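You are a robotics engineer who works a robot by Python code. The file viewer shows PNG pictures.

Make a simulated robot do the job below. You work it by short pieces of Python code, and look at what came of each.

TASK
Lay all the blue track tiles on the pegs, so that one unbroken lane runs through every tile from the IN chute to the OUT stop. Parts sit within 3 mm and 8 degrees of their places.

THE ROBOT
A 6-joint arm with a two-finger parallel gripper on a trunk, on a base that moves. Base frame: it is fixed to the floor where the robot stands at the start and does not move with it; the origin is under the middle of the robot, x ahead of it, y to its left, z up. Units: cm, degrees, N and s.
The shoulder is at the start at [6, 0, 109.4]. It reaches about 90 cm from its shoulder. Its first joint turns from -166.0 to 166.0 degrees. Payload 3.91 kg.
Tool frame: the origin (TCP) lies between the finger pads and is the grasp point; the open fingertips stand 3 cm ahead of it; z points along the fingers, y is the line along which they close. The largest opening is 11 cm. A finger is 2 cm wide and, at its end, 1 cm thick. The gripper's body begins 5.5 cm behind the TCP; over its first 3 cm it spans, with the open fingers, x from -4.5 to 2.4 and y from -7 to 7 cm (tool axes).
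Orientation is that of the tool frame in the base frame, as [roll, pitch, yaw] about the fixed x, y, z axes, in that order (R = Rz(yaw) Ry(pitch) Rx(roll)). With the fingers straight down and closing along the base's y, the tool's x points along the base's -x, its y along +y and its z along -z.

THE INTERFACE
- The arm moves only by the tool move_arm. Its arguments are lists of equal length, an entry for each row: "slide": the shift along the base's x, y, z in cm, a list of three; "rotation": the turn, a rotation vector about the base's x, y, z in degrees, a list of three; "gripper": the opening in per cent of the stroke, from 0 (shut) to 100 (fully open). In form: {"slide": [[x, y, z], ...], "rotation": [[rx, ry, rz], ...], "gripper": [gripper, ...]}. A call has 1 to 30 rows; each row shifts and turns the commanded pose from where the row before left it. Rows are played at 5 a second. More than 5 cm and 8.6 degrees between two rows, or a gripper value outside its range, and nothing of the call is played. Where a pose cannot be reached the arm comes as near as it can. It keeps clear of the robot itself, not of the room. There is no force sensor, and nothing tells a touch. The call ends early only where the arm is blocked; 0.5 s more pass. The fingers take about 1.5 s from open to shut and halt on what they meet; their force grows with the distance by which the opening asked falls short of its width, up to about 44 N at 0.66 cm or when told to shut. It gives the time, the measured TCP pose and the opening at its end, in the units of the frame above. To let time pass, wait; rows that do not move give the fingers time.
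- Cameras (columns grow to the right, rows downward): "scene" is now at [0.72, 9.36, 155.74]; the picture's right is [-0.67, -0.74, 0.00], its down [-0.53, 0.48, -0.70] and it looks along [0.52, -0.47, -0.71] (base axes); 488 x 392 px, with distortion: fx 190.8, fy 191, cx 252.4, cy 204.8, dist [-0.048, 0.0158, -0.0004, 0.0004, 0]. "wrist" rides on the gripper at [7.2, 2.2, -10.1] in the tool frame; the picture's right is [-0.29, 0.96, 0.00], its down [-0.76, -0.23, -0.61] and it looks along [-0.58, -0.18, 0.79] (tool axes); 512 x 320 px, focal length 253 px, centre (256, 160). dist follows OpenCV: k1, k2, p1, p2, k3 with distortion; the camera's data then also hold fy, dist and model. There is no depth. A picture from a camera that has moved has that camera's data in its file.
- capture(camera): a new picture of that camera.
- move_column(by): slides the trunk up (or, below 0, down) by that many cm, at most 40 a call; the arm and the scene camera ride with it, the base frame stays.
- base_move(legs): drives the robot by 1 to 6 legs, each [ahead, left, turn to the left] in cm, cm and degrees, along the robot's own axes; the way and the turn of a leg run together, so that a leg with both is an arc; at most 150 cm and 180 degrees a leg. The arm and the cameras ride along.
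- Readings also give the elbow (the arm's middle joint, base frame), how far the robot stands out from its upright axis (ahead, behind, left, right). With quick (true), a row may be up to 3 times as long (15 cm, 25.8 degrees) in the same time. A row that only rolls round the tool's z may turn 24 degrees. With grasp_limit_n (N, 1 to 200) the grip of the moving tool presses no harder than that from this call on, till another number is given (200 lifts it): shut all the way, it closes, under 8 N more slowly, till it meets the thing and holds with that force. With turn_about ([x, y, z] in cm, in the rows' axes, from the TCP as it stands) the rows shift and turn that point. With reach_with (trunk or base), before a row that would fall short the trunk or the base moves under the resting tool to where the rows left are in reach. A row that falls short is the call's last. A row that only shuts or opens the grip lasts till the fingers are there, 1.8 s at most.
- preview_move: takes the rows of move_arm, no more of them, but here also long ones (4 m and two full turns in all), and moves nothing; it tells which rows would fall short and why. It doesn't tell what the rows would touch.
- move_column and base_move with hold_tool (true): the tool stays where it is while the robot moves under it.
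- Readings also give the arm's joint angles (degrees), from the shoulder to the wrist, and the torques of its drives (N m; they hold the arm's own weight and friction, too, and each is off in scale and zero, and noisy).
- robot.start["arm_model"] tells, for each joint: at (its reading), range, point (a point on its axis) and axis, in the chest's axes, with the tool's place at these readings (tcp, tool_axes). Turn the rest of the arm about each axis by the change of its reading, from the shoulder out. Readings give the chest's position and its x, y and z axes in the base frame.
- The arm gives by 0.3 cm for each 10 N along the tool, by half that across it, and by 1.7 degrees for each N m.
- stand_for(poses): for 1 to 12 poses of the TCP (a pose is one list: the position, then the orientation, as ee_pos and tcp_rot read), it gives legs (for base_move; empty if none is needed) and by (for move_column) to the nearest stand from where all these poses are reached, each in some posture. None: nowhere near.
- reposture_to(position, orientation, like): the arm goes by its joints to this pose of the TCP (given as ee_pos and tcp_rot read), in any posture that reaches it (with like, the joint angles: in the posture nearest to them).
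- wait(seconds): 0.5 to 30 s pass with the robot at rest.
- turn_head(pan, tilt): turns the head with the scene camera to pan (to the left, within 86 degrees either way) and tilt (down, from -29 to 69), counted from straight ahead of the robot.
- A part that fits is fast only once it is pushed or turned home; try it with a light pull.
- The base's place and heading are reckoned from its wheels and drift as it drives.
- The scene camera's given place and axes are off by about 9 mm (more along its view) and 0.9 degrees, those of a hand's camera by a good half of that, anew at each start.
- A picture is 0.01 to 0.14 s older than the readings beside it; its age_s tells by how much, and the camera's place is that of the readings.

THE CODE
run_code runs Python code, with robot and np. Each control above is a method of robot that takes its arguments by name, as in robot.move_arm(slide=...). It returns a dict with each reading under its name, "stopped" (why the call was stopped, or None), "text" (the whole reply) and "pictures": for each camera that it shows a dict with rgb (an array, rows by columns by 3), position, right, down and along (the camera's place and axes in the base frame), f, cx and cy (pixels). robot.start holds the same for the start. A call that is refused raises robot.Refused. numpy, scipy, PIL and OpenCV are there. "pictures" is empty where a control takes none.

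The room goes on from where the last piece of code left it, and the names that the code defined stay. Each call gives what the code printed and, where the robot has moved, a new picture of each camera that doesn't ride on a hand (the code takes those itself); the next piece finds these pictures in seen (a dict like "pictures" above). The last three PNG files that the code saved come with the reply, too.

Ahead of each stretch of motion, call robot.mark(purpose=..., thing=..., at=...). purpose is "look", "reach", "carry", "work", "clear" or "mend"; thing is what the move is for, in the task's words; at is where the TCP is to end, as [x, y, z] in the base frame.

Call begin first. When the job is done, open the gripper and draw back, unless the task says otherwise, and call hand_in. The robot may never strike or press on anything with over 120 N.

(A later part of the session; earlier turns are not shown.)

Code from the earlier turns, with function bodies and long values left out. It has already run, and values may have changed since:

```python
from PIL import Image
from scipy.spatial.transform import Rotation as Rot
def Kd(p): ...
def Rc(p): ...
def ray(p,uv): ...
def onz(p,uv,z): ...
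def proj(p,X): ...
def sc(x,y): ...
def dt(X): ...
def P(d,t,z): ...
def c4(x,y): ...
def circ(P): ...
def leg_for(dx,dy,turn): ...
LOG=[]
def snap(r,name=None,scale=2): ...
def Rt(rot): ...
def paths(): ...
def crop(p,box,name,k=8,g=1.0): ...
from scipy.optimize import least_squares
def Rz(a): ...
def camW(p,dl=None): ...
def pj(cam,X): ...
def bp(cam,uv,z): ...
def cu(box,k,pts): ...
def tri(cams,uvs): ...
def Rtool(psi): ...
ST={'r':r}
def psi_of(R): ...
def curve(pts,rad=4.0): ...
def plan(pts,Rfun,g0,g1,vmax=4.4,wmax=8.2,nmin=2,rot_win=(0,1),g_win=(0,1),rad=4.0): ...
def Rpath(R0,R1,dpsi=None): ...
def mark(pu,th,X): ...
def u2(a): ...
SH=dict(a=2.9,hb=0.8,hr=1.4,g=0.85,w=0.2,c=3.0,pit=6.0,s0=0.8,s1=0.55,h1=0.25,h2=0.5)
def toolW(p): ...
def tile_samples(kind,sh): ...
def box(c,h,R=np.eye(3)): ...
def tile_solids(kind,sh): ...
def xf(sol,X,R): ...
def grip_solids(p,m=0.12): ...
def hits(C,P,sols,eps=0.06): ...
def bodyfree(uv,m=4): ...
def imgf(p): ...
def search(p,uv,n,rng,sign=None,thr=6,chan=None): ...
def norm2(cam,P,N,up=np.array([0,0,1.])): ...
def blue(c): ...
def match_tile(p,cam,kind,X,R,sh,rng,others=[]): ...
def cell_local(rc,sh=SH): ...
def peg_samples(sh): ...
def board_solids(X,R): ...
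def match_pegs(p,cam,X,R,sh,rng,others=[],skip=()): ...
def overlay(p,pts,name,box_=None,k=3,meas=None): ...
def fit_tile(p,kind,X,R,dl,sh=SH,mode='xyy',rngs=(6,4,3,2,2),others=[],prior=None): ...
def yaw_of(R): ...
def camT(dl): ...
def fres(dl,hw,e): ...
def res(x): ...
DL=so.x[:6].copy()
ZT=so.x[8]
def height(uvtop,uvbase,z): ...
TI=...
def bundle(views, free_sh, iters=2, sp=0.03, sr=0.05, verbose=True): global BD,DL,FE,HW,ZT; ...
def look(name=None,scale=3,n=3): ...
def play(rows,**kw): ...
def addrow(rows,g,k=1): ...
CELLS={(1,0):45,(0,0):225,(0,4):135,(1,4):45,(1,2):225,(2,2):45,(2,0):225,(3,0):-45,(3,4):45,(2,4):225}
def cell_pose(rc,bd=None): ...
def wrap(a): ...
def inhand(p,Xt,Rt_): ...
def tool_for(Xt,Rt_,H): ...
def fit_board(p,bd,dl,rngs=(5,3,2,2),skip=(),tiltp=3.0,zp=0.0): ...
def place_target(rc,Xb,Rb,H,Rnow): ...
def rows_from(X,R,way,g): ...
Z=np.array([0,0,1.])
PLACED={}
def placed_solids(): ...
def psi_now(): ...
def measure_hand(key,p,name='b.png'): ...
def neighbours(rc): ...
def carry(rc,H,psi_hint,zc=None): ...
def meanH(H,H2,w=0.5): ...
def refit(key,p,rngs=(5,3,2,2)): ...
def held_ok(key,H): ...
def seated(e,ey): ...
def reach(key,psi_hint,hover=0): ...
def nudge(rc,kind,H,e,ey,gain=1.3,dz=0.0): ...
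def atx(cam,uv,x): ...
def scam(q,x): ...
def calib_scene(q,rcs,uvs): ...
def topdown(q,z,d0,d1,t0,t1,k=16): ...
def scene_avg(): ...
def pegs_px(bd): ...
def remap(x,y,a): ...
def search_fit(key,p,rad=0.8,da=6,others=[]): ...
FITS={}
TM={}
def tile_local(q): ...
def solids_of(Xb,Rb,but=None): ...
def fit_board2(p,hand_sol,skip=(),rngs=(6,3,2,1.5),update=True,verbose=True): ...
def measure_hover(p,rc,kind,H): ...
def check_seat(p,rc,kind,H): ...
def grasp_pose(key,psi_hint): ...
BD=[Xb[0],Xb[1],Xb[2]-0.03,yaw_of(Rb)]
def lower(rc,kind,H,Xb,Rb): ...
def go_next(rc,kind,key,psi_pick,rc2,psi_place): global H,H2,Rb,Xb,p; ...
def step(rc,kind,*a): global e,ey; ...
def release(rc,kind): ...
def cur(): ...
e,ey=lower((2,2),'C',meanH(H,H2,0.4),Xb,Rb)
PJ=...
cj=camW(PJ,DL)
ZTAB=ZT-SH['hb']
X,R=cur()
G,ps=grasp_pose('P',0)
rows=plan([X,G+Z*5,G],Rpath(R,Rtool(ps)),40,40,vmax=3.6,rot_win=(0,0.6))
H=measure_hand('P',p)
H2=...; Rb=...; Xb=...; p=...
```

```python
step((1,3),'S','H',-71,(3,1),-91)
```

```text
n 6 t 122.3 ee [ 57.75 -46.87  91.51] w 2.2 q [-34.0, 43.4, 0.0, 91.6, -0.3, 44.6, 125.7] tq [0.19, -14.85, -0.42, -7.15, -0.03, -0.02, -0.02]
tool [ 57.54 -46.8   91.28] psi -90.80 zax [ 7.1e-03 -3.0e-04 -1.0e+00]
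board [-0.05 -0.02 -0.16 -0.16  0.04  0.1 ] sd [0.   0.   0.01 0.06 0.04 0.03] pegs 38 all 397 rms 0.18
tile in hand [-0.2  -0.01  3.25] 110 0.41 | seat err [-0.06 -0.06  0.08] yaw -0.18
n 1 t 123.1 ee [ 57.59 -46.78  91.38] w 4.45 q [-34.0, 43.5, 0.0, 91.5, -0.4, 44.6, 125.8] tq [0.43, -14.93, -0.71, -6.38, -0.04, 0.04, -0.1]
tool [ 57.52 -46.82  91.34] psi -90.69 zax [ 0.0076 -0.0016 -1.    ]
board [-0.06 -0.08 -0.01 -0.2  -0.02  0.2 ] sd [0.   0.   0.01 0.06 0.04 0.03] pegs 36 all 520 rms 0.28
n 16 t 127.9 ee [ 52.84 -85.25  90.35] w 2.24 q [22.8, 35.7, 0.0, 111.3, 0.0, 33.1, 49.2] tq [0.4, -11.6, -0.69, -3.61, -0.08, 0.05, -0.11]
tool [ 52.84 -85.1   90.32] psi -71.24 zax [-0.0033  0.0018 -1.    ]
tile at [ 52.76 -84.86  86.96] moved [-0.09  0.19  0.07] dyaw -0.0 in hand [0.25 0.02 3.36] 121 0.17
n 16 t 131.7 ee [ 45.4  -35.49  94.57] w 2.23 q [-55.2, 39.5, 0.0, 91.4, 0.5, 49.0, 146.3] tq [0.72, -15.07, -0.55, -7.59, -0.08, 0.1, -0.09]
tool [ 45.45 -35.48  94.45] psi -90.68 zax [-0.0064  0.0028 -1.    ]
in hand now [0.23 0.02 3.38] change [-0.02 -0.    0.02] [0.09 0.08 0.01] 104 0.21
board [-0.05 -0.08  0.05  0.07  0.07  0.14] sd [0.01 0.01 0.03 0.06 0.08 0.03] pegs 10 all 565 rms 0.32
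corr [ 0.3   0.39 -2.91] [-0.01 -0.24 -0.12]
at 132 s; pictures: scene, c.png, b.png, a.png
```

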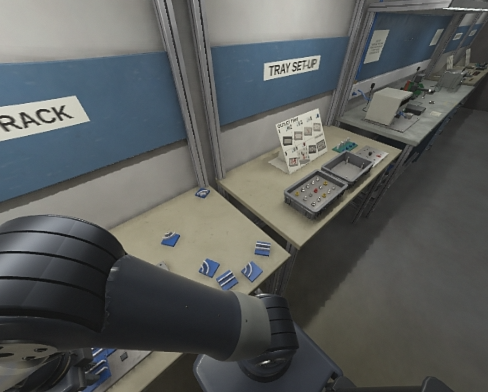

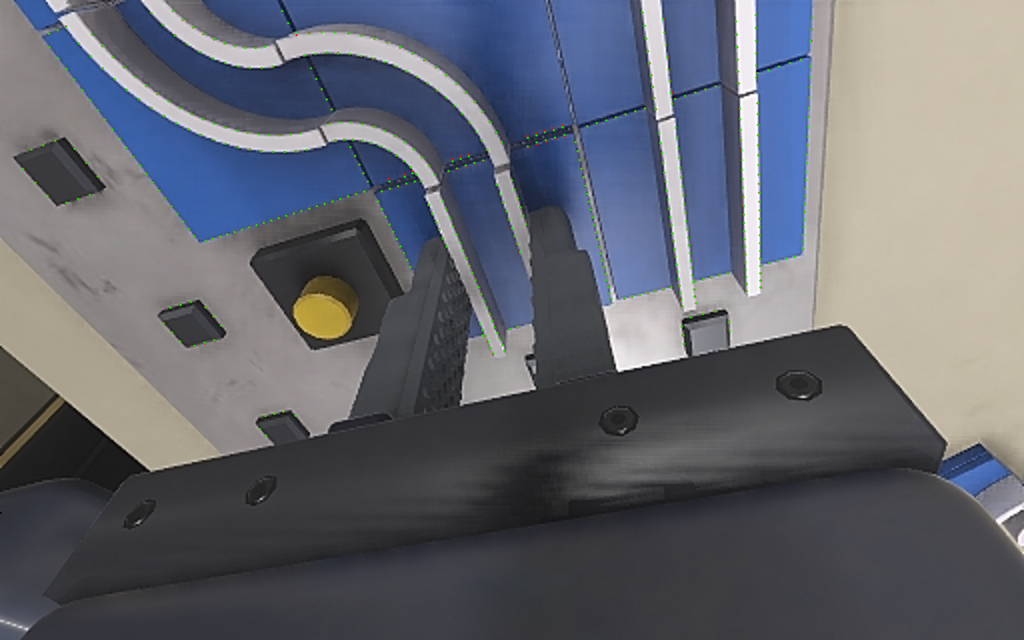

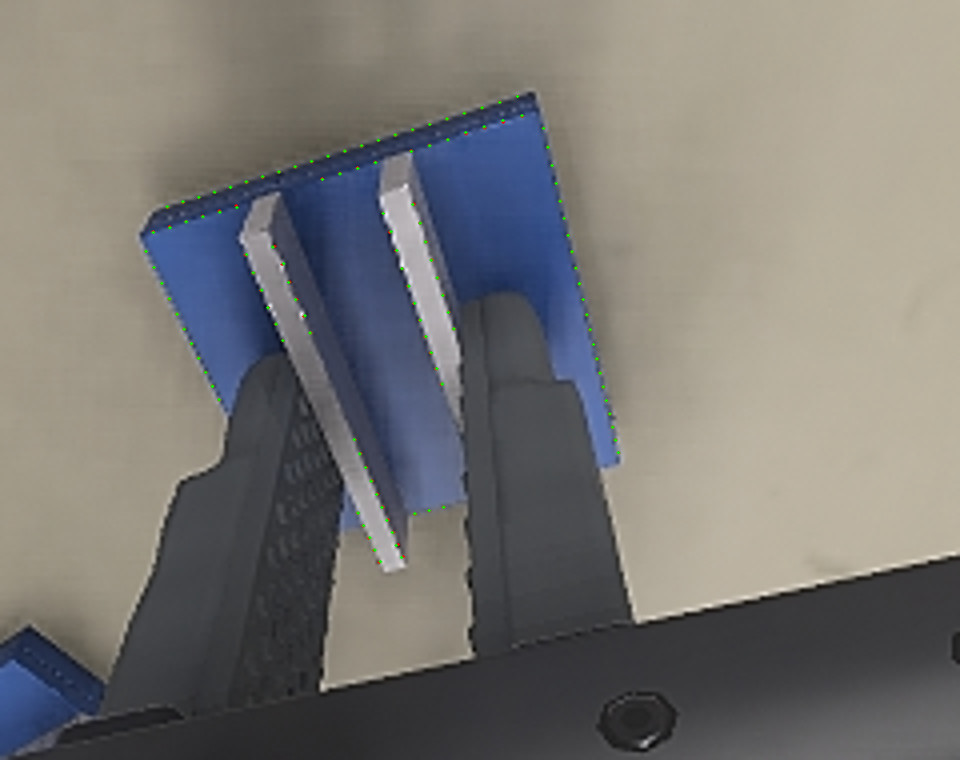

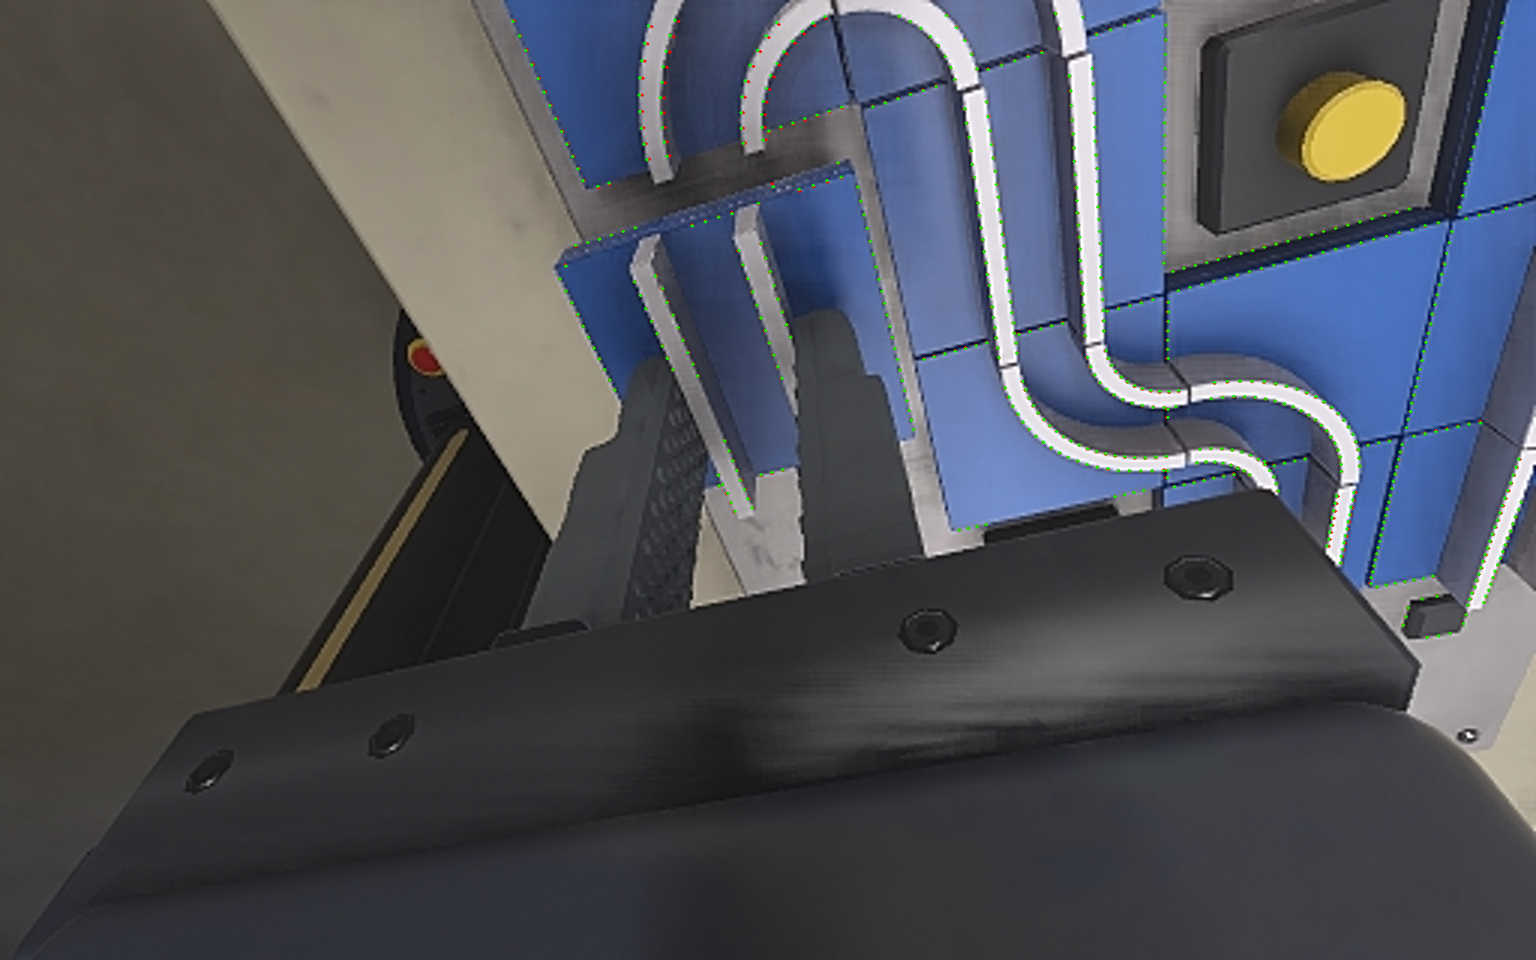

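```python
TM[(3,0)]=[[0.05,-0.03,-0.07,0.5]]
X,R=toolW(p); hs=xf(tile_solids('S',SH),X+R@H2[0],R@H2[1])
def laid_report(p,Xb,Rb,hs,keys=None,upd=False,nmin=45):
    for q,kd in PLACED.items():
        if keys and q not in keys: continue
        Xl,Rl=tile_local(q)
        if not bodyfree(pj(camW(p,DL),Xb+Rb@Xl),-40)[0]: continue
        X2,R2,i2=fit_tile(p,kd,Xb+Rb@Xl,Rb@Rl,DL,mode='xyy',rngs=(2.5,2),others=hs+board_solids(Xb,Rb)+solids_of(Xb,Rb,q),prior=[1,1,.2])
        if i2['n']>=nmin:
            o=Rb.T@(X2-Xb)-cell_local(q); oy=(yaw_of(Rb.T@R2)+45)%90-45
            print('  laid',q,o[:2].round(2),'yaw %.1f'%oy,i2['n'],round(i2['rms'],2))
            if upd and i2['rms']<0.35: TM.setdefault(q,[]).append([o[0],o[1],oy,i2['n']/100])
Xb,Rb,ib=fit_board2(p,hs); laid_report(p,Xb,Rb,hs,[(3,0),(1,3)],True)
step((3,1),'S','I',-95,(3,2),-91)
```

```text
board [-0.09 -0.01  0.19  0.1   0.34  0.08] sd [0.01 0.01 0.02 0.07 0.09 0.04] pegs 10 all 562 rms 0.37
  laid (3, 0) [0.04 0.01] yaw -0.4 61 0.28
n 6 t 133.0 ee [ 45.97 -34.99  91.88] w 2.23 q [-55.2, 43.5, 0.0, 90.3, 0.2, 46.6, 146.9] tq [0.63, -10.48, -0.52, -5.96, 0.29, -1.72, -0.08]
tool [ 45.94 -34.97  91.88] psi -91.16 zax [-0.0064 -0.0055 -1.    ]
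board [0.03 0.04 0.18 0.02 0.25 0.05] sd [0.   0.01 0.02 0.06 0.09 0.03] pegs 9 all 434 rms 0.38
tile in hand [0.22 0.01 3.39] 99 0.42 | seat err [ 0.09 -0.04  0.19] yaw -0.20
NOT SEATED?
at 133 s; pictures: scene, a.png, c.png
```

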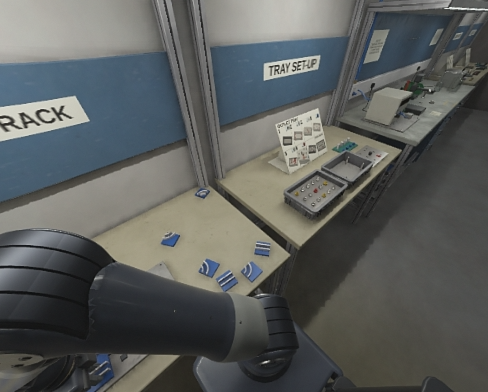

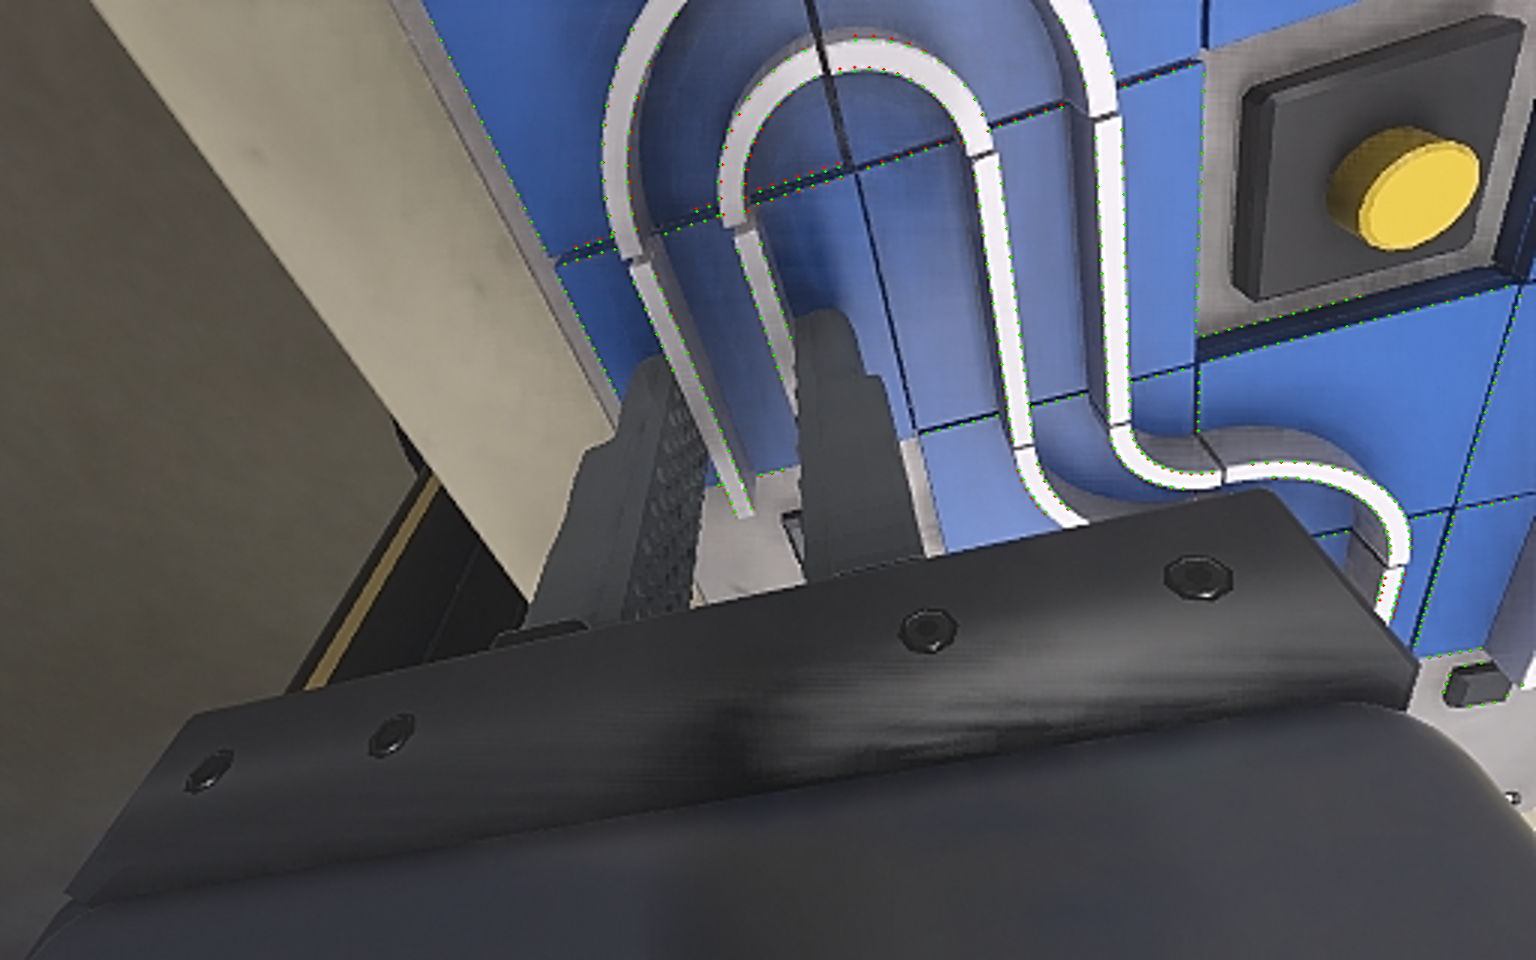

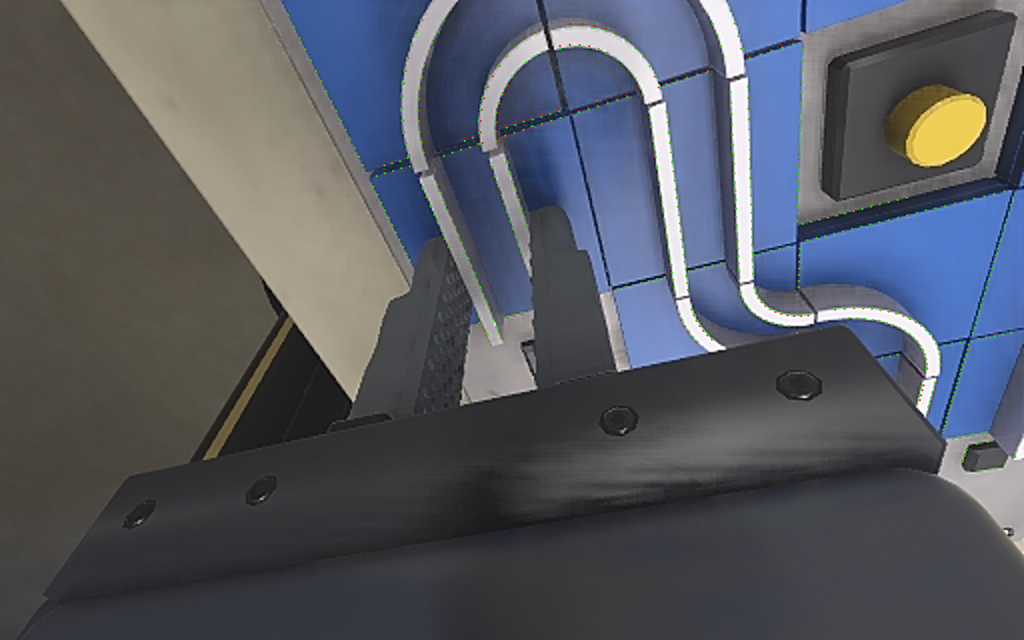

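```python
def seam_filter(q,kd,Rl,idx,extra=()):
    P,N,Ty=tile_samples(kd,SH); Nb=N[idx]@Rl.T; occ=set(PLACED)|{(1,-1),(2,5)}|set(extra)
    return np.array([not(Ty[i]<2 and (q[0]-int(round(nb[0])),q[1]-int(round(nb[1]))) in occ) for i,nb in zip(idx,Nb)],bool)
def fit_board2(p,hand_sol,skip=(),rngs=(5,4,3,2,1.5),update=True,verbose=True):
    cam=camW(p,DL); PP=peg_samples(SH)[0]; X0=np.array(BD[:3]); R0=Rz(BD[3]); piv=toolW(p)[0].copy(); piv[2]=X0[2]
    def pose(x):
        dR=Rot.from_rotvec(np.radians(x[3:])).as_matrix(); return piv+dR@(X0-piv)+x[:3],dR@R0
    x=np.zeros(6)
    for it,rng in enumerate((5,4,3,2,1.5)):
        Xb,Rb=pose(x); idx,m,n=match_pegs(p,cam,Xb,Rb,SH,rng,hand_sol+solids_of(Xb,Rb),tuple(PLACED)+tuple(skip))
        Ps=[PP[idx]];ms=[m];ns=[n];ws=[np.ones(len(idx))]; npeg=len(idx)
        for q,kd in PLACED.items():
            Xl,Rl=tile_local(q)
            if not bodyfree(pj(cam,Xb+Rb@Xl),-80)[0]: continue
            i2,m2,n2=match_tile(p,cam,kd,Xb+Rb@Xl,Rb@Rl,SH,rng,hand_sol+board_solids(Xb,Rb)+solids_of(Xb,Rb,q))
            f=seam_filter(q,kd,Rl,i2,skip); i2,m2,n2=i2[f],m2[f],n2[f]
            Ps.append(tile_samples(kd,SH)[0][i2]@Rl.T+Xl); ms.append(m2); ns.append(n2); ws.append(np.full(len(i2),0.5 if TM.get(q) else 0.15))
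        Pa,ma,na,wa=np.vstack(Ps),np.vstack(ms),np.vstack(ns),np.concatenate(ws)
        def res(x):
            Xb,Rb=pose(x); return np.r_[((pj(cam,Pa@Rb.T+Xb)-ma)*na).sum(1)*wa,x[3:5]*3,x[:3]*0.5,x[5]*0.5]
        so=least_squares(res,x,loss='soft_l1',f_scale=0.15); x=so.x
    Xb,Rb=pose(x); sd=0.3*np.sqrt(np.diag(np.linalg.inv(so.jac.T@so.jac))); e=so.fun[:len(wa)]/wa
    if verbose: print('board',x.round(2),'sd',sd.round(2),'pegs',npeg,'all',len(wa),'rms %.2f'%np.sqrt(np.mean(e**2)))
    if update and sd[:3].max()<0.04: laid_report(p,Xb,Rb,hand_sol,upd=True,verbose=verbose)
    return Xb,Rb,dict(x=x,sd=sd,n=len(wa),npeg=npeg,m=ma,uv=pj(cam,Pa@Rb.T+Xb))
def fit_laid(p,q,kd,Xb,Rb,hs,zfree=False,extra=()):
    cam=camW(p,DL); Xl,Rl=tile_local(q); P=tile_samples(kd,SH)[0]; oth=hs+board_solids(Xb,Rb)+solids_of(Xb,Rb,q)
    pose=lambda x:(Xl+[x[0],x[1],x[3]],Rz(x[2])@Rl); x=np.zeros(4)
    for rng in (3,2,1.5):
        a,b=pose(x); i,m,n=match_tile(p,cam,kd,Xb+Rb@a,Rb@b,SH,rng,oth); f=seam_filter(q,kd,Rl,i,extra); i,m,n=i[f],m[f],n[f]
        if len(i)<20: return None
        def res(x):
            a,b=pose(x); return np.r_[((pj(cam,(P[i]@b.T+a)@Rb.T+Xb)-m)*n).sum(1),x*[6,6,.4,2 if zfree else 300]]
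        so=least_squares(res,x,loss='soft_l1',f_scale=0.3); x=so.x
    a,b=pose(x); o=a-cell_local(q)-[0,0,SH['hb']]
    return o,(yaw_of(b)+45)%90-45,len(i),np.sqrt(np.mean(so.fun[:len(i)]**2))
def laid_report(p,Xb,Rb,hs,keys=None,upd=False,verbose=True,zfree=False):
    out=[]
    for q,kd in PLACED.items():
        if keys and q not in keys: continue
        if not bodyfree(pj(camW(p,DL),Xb+Rb@tile_local(q)[0]),-40)[0]: continue
        o=fit_laid(p,q,kd,Xb,Rb,hs,zfree)
        if o is None or o[2]<35: continue
        out.append('%s %s %.1f n%d'%(q,o[0][:3 if zfree else 2].round(2),o[1],o[2]))
        if upd and o[3]<0.3: TM.setdefault(q,[]).append([o[0][0],o[0][1],o[1],o[2]/100])
    if verbose: print('  laid:',' | '.join(out))
def check_seat(p,rc,kind,H):
    X,R=toolW(p); cam=camW(p,DL)
    Xc,Rc_=X+R@H[0],R@H[1]
    Xb,Rb,ib=fit_board2(p,xf(tile_solids(kind,SH),Xc,Rc_),skip=(rc,),update=False)
    # has the tile moved in the grip? (rail tops and free edges only)
    i,m,n=match_tile(p,cam,kind,Xc,Rc_,SH,2.5,solids_of(Xb,Rb)); f=seam_filter(rc,kind,Rb.T@Rc_,i); i,m,n=i[f],m[f],n[f]; P=tile_samples(kind,SH)[0][i]
    so=least_squares(lambda x:np.r_[((pj(cam,P@(Rz(x[3])@Rc_).T+Xc+x[:3])-m)*n).sum(1),x*[8,8,12,.5]],np.zeros(4),loss='soft_l1',f_scale=0.3)
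    Xc=Xc+so.x[:3]; Rc_=Rz(so.x[3])@Rc_
    e=Rb.T@(Xc-Xb)-cell_local(rc)-[0,0,SH['hb']]; ey=(yaw_of(Rb.T@Rc_)+45)%90-45
    print('shift in grip',so.x.round(2),len(i),'rms %.2f'%np.sqrt(np.mean(so.fun[:-4]**2)),'| seat err',e.round(2),'yaw %.2f'%ey)
    overlay(p,np.vstack([pj(cam,P@Rc_.T+Xc),ib['uv']]),'a.png',None,3,np.vstack([m,ib['m']]))
    return e,ey
TM[(3,0)]=TM[(3,0)][:1]
Xb_,Rb_,ib=fit_board2(p,hs)
print('corr would be',(place_target((3,1),Xb_,Rb_,meanH(H,H2,.4),toolW(p)[1])[0]-toolW(p)[0]).round(2),'used',(place_target((3,1),Xb,Rb,meanH(H,H2,.4),toolW(p)[1])[0]-toolW(p)[0]).round(2))
e,ey=check_seat(ST['p'],(3,1),'S',meanH(H,H2,0.4))
```

```text
board [-0.09  0.02  0.2   0.1   0.36  0.03] sd [0.   0.01 0.02 0.06 0.08 0.03] pegs 10 all 447 rms 0.31
  laid: (2, 1) [ 0.03 -0.04] 0.1 n109 | (3, 0) [ 0.04 -0.01] -0.4 n61 | (1, 2) [0.03 0.01] -0.3 n104 | (0, 3) [-0.    0.03] 0.4 n45 | (2, 2) [ 0.02 -0.01] -0.2 n73
corr would be [ 0.28  0.47 -2.77] used [ 0.28  0.45 -2.78]
board [0.03 0.07 0.17 0.13 0.05 0.03] sd [0.   0.01 0.01 0.08 0.1  0.03] pegs 9 all 338 rms 0.37
shift in grip [0.   0.03 0.01 0.09] 69 rms 0.16 | seat err [ 0.1  -0.01  0.23] yaw -0.15
at 133 s; pictures: a.png
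```

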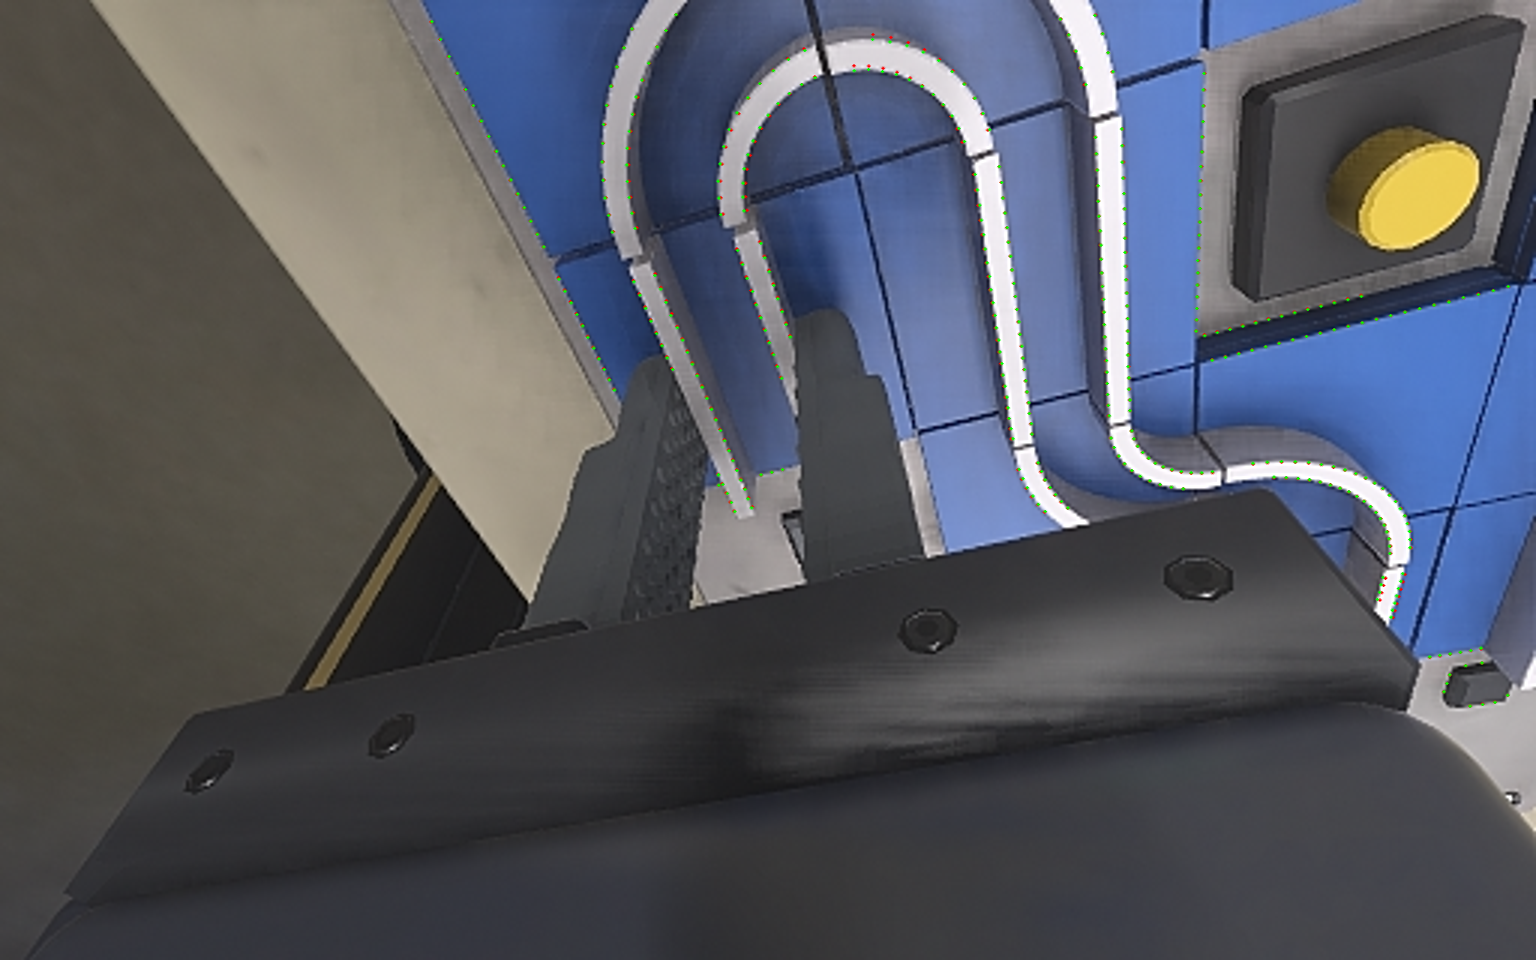

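```python
PK=p; PL=ST['p']
def fit_laid6(views,q,kd):
    Xl,Rl=cell_local(q)+[0,0,SH['hb']],Rz(CELLS[q]-45 if q in CELLS else 90); P=tile_samples(kd,SH)[0]
    pose=lambda x:(Xl+x[:3],Rot.from_rotvec(np.radians(x[3:])).as_matrix()@Rl); x=np.zeros(6)
    for rng in (5,4,3,2,1.5):
        ob=[]
        for pp,Xb,Rb,hs in views:
            cam=camW(pp,DL); a,b=pose(x); i,m,n=match_tile(pp,cam,kd,Xb+Rb@a,Rb@b,SH,rng,hs+board_solids(Xb,Rb)+solids_of(Xb,Rb,q)); f=seam_filter(q,kd,Rl,i,[(3,1)]); ob.append((cam,Xb,Rb,i[f],m[f],n[f]))
        def res(x):
            a,b=pose(x); return np.r_[np.concatenate([((pj(cam,(P[i]@b.T+a)@Rb.T+Xb)-m)*n).sum(1) for cam,Xb,Rb,i,m,n in ob]),x*[2,2,1,.1,.1,.2]]
        so=least_squares(res,x,loss='soft_l1',f_scale=0.3); x=so.x
    print(q,x.round(2),[len(o[3]) for o in ob],'rms %.2f'%np.sqrt(np.mean(so.fun[:-6]**2)))
    return x
saved=dict(PLACED)
P01=[pp for pp in LOG if abs(toolW(pp)[0][0]-63.6)<0.5 and abs(toolW(pp)[0][1]+35)<0.6]
print(len(P01))
for drop in [[(3,0)],[(3,0),(2,0)]]:
    views=[]
    for pp in [PK,PL]+P01[:1]:
        X,R=toolW(pp); Hh=meanH(H,H2,.4); hs_=xf(tile_solids('S',SH),X+R@Hh[0],R@Hh[1])
        PLACED.clear(); PLACED.update({k:v for k,v in saved.items() if k not in drop and (pp is PK or pp is PL or k in [(2,0),(1,0),(0,0),(2,1),(1,2)])})
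        Xb_,Rb_,ib=fit_board2(pp,hs_,skip=((3,1),(0,1),*drop),update=False); views.append((pp,Xb_,Rb_,hs_))
    PLACED.clear(); PLACED.update(saved)
    for q in [(3,0),(2,0),(2,1)]: fit_laid6(views,q,PLACED[q])
crop(PK,(150,0,400,130),'a.png',6,0.8)
crop(P01[0],(0,40,130,150),'b.png',10,0.8)
```

```text
2
board [-0.04 -0.08  0.03  0.06  0.03  0.14] sd [0.01 0.01 0.03 0.06 0.08 0.03] pegs 10 all 390 rms 0.15
board [ 0.07 -0.02  0.05 -0.03 -0.01  0.06] sd [0.01 0.01 0.03 0.06 0.08 0.03] pegs 9 all 276 rms 0.20
board [-0.06 -0.14  0.01 -0.13  0.04 -0.01] sd [0.01 0.01 0.02 0.06 0.07 0.04] pegs 24 all 420 rms 0.15
(3, 0) [-0.03  0.07  0.03  0.9  -0.21 -0.46] [53, 66, 17] rms 0.16
(2, 0) [-0.06 -0.03 -0.   -0.41 -0.01  0.32] [15, 33, 73] rms 0.18
(2, 1) [ 0.02 -0.   -0.    0.04  0.01 -0.04] [109, 108, 122] rms 0.12
board [-0.05 -0.08  0.04  0.05  0.04  0.12] sd [0.01 0.02 0.03 0.06 0.08 0.05] pegs 10 all 374 rms 0.15
board [ 0.06 -0.01  0.06 -0.03 -0.    0.06] sd [0.01 0.02 0.03 0.06 0.08 0.05] pegs 9 all 243 rms 0.16
board [-0.06 -0.14  0.01 -0.15  0.02 -0.02] sd [0.01 0.01 0.02 0.08 0.08 0.04] pegs 24 all 347 rms 0.14
(3, 0) [-0.03  0.03  0.02  0.34 -0.4  -0.21] [53, 66, 17] rms 0.18
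(2, 0) [-0.06 -0.03 -0.   -0.42 -0.02  0.37] [15, 33, 73] rms 0.20
(2, 1) [ 0.02 -0.   -0.    0.05  0.03 -0.03] [109, 108, 122] rms 0.12
at 133 s; pictures: a.png, b.png
```

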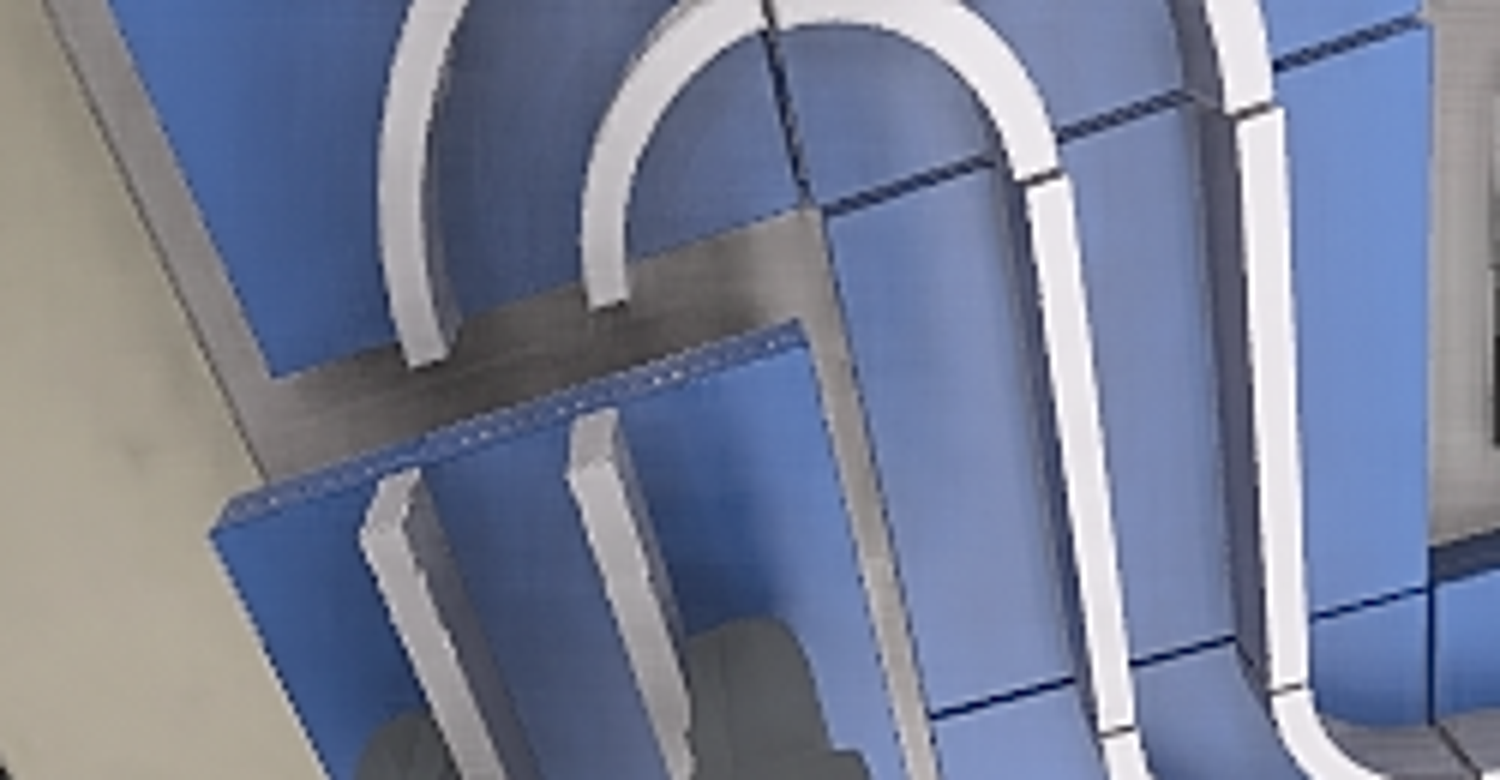

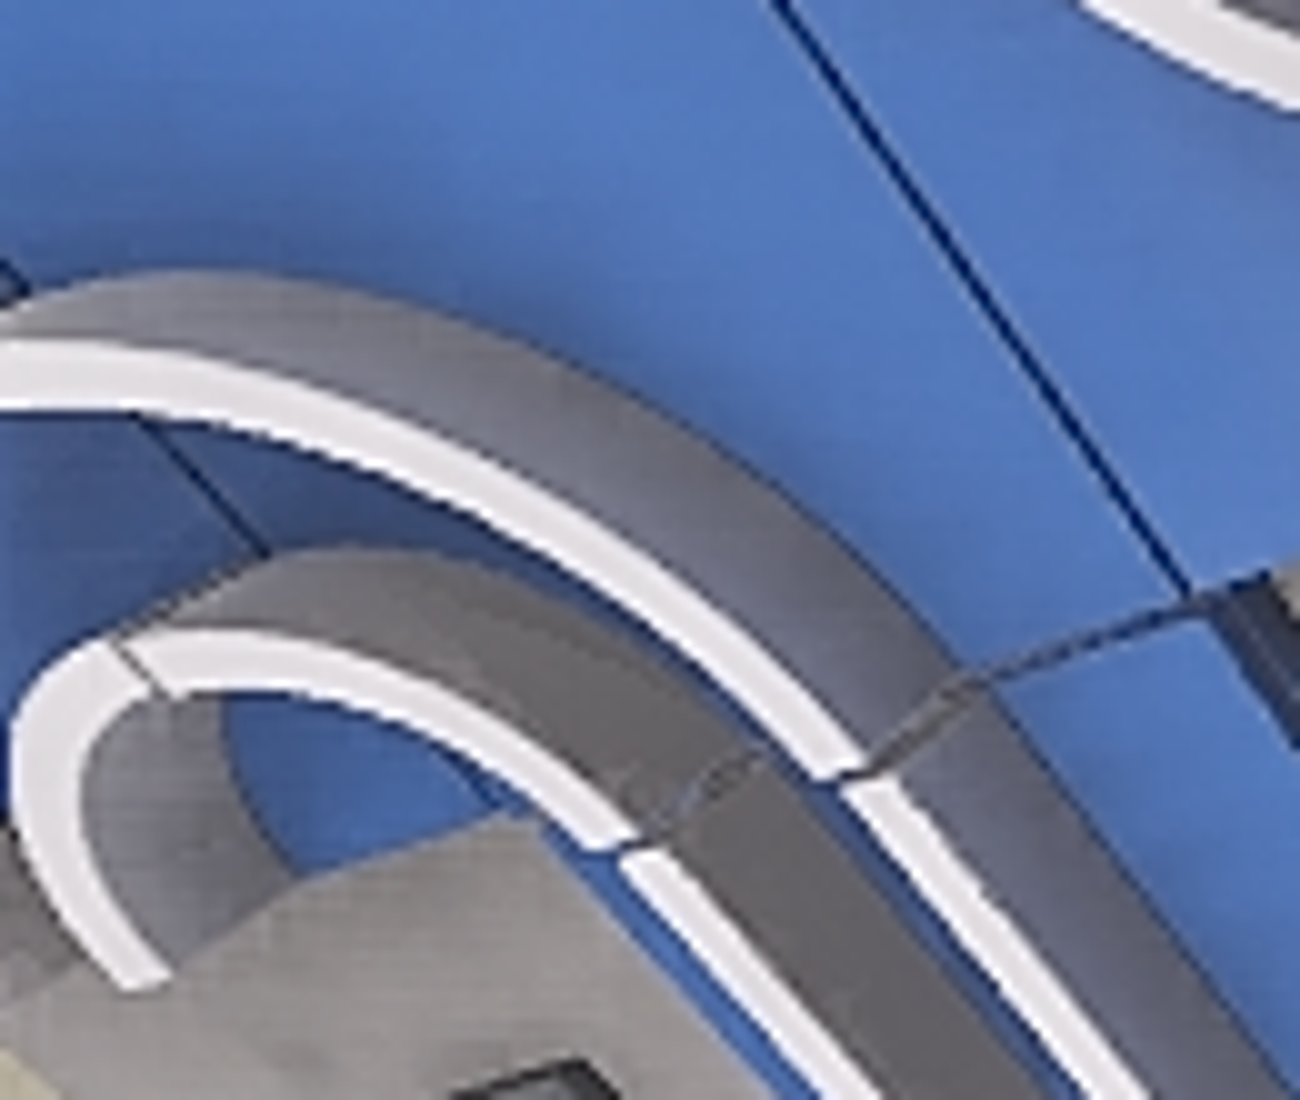

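```python
TM[(3,0)]=[[-0.03,0.025,-0.2,1.0]]
for q in [(2,1),(1,2),(0,3),(2,2)]: TM[q]=TM[q][:-1]
Hm=meanH(H,H2,0.4)
e,ey=check_seat(PL,(3,1),'S',Hm)
e,ey=nudge((3,1),'S',Hm,e,ey,gain=1.6,dz=-0.08)
```

```text
board [ 0.06 -0.    0.07  0.01 -0.01  0.06] sd [0.   0.01 0.01 0.06 0.07 0.03] pegs 9 all 342 rms 0.22
shift in grip [0.   0.03 0.01 0.09] 69 rms 0.16 | seat err [0.07 0.06 0.33] yaw -0.18
n 1 t 133.5 ee [ 45.86 -34.98  91.53] w 2.24 q [-55.4, 43.7, 0.0, 90.8, -0.1, 45.7, 147.2] tq [-0.65, -14.24, -0.5, -7.33, 0.32, -1.02, -0.03]
tool [ 45.8  -35.14  91.48] psi -90.99 zax [-0.0018 -0.0052 -1.    ]
board [ 0.04 -0.14  0.05  0.   -0.02  0.14] sd [0.   0.01 0.01 0.06 0.07 0.03] pegs 9 all 339 rms 0.23
shift in grip [-0.    0.03  0.02  0.09] 69 rms 0.16 | seat err [-0.04  0.02 -0.04] yaw -0.09
at 134 s; pictures: scene, a.png
```

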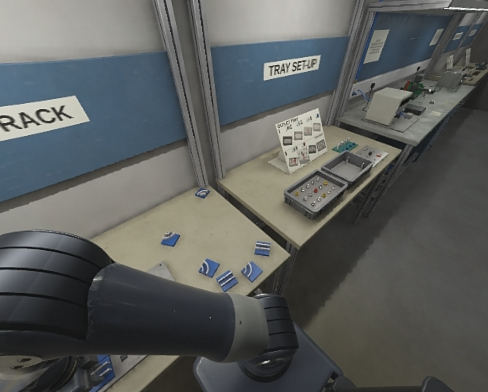

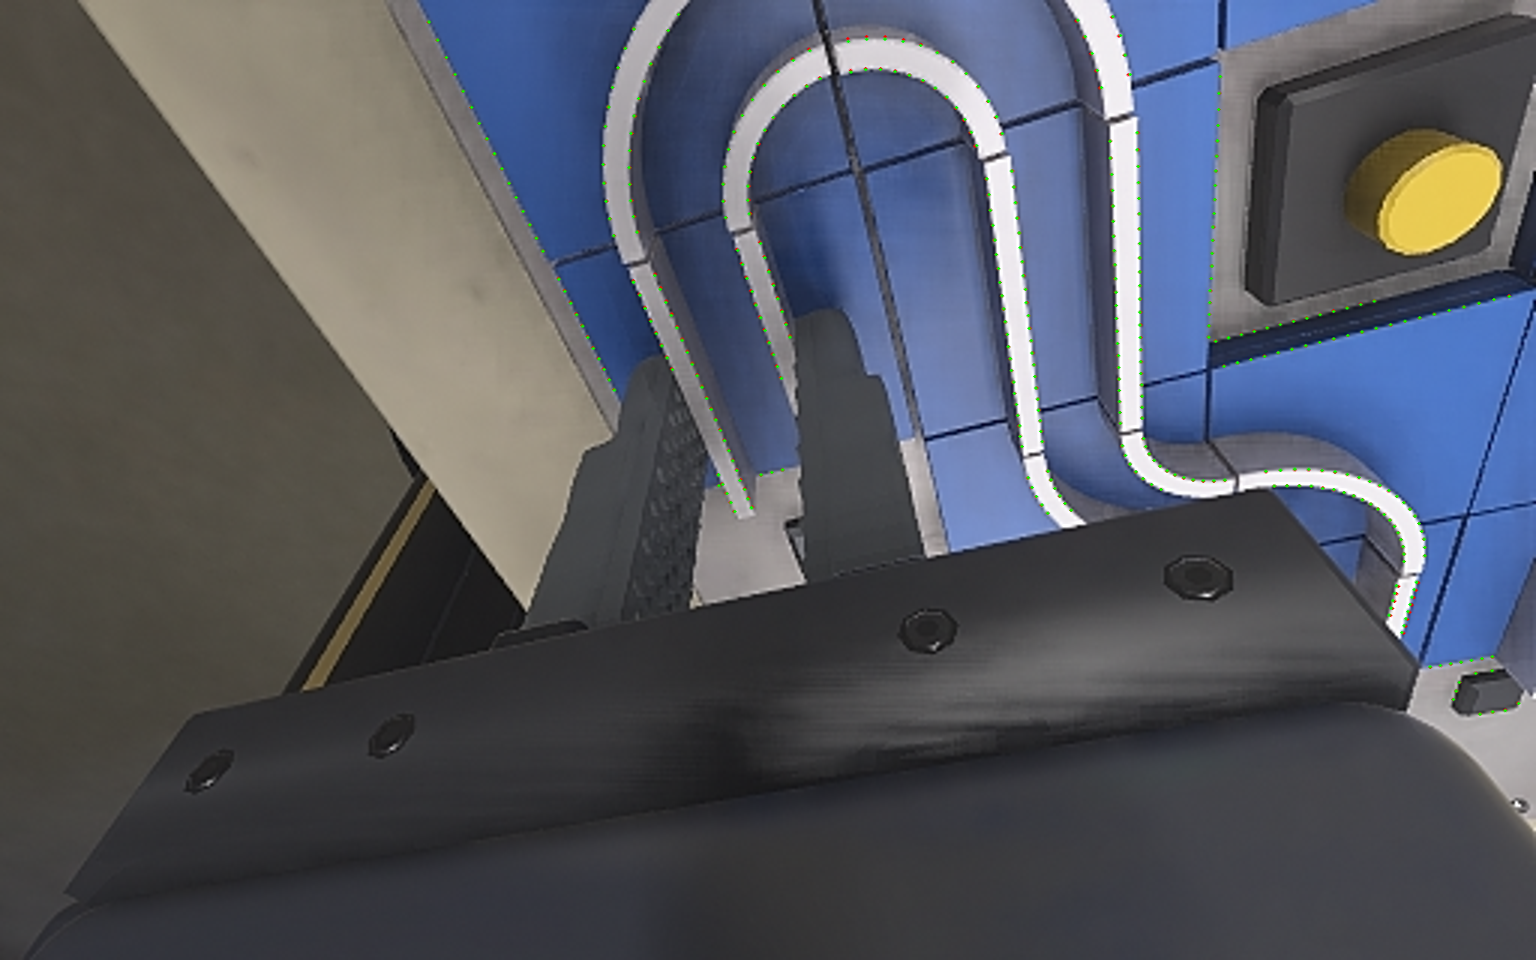

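```python
BD[3]+=0.08; BD[1]-=0.04
go_next((3,1),'S','I',-95,(3,2),-91)
```

```text
n 1 t 134.7 ee [ 45.75 -34.95  91.46] w 4.44 q [-55.4, 43.8, 0.0, 90.8, 0.2, 45.4, 147.0] tq [0.57, -15.26, -0.43, -6.14, 0.08, -0.12, -0.16]
tool [ 45.67 -34.88  91.44] psi -91.00 zax [-0.0033  0.001  -1.    ]
board [-0.08  0.03  0.09  0.06  0.07  0.02] sd [0.   0.01 0.01 0.06 0.07 0.03] pegs 15 all 446 rms 0.30
n 17 t 139.6 ee [ 43.95 -76.91  90.44] w 2.29 q [12.5, 26.7, 0.0, 131.3, 0.6, 21.9, 83.2] tq [0.08, -7.42, -0.62, -3.04, 0.13, 0.13, -0.03]
tool [ 43.86 -76.77  90.42] psi -95.56 zax [ 0.0018  0.0018 -1.    ]
tile at [ 43.91 -76.49  86.94] moved [-0.09  0.26  0.06] dyaw 0.2 in hand [0.28 0.01 3.48] 130 0.13
n 13 t 142.7 ee [ 45.9  -41.27  94.3 ] w 2.29 q [-50.4, 34.7, 0.0, 100.7, 0.1, 44.5, 141.7] tq [1.1, -12.46, -0.39, -6.24, -0.07, -0.03, -0.16]
tool [ 45.83 -41.13  94.47] psi -90.67 zax [-6.e-04  3.e-04 -1.e+00]
in hand now [0.27 0.01 3.49] change [-0.01 -0.    0.01] [ 0.   -0.01 -0.09] 89 0.2
board [0.06 0.1  0.14 0.01 0.02 0.07] sd [0.01 0.02 0.02 0.08 0.08 0.05] pegs 12 all 373 rms 0.32
  laid: (1, 2) [0.02 0.02] -0.2 n67 | (2, 2) [ 0.03 -0.03] 0.2 n85 | (1, 3) [-0.03  0.01] 0.1 n116 | (3, 1) [-0.01  0.01] -0.2 n62
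corr [-0.06  0.12 -2.72] [ 0.13 -0.11 -0.23]
at 143 s; pictures: scene, b.png, a.png
```

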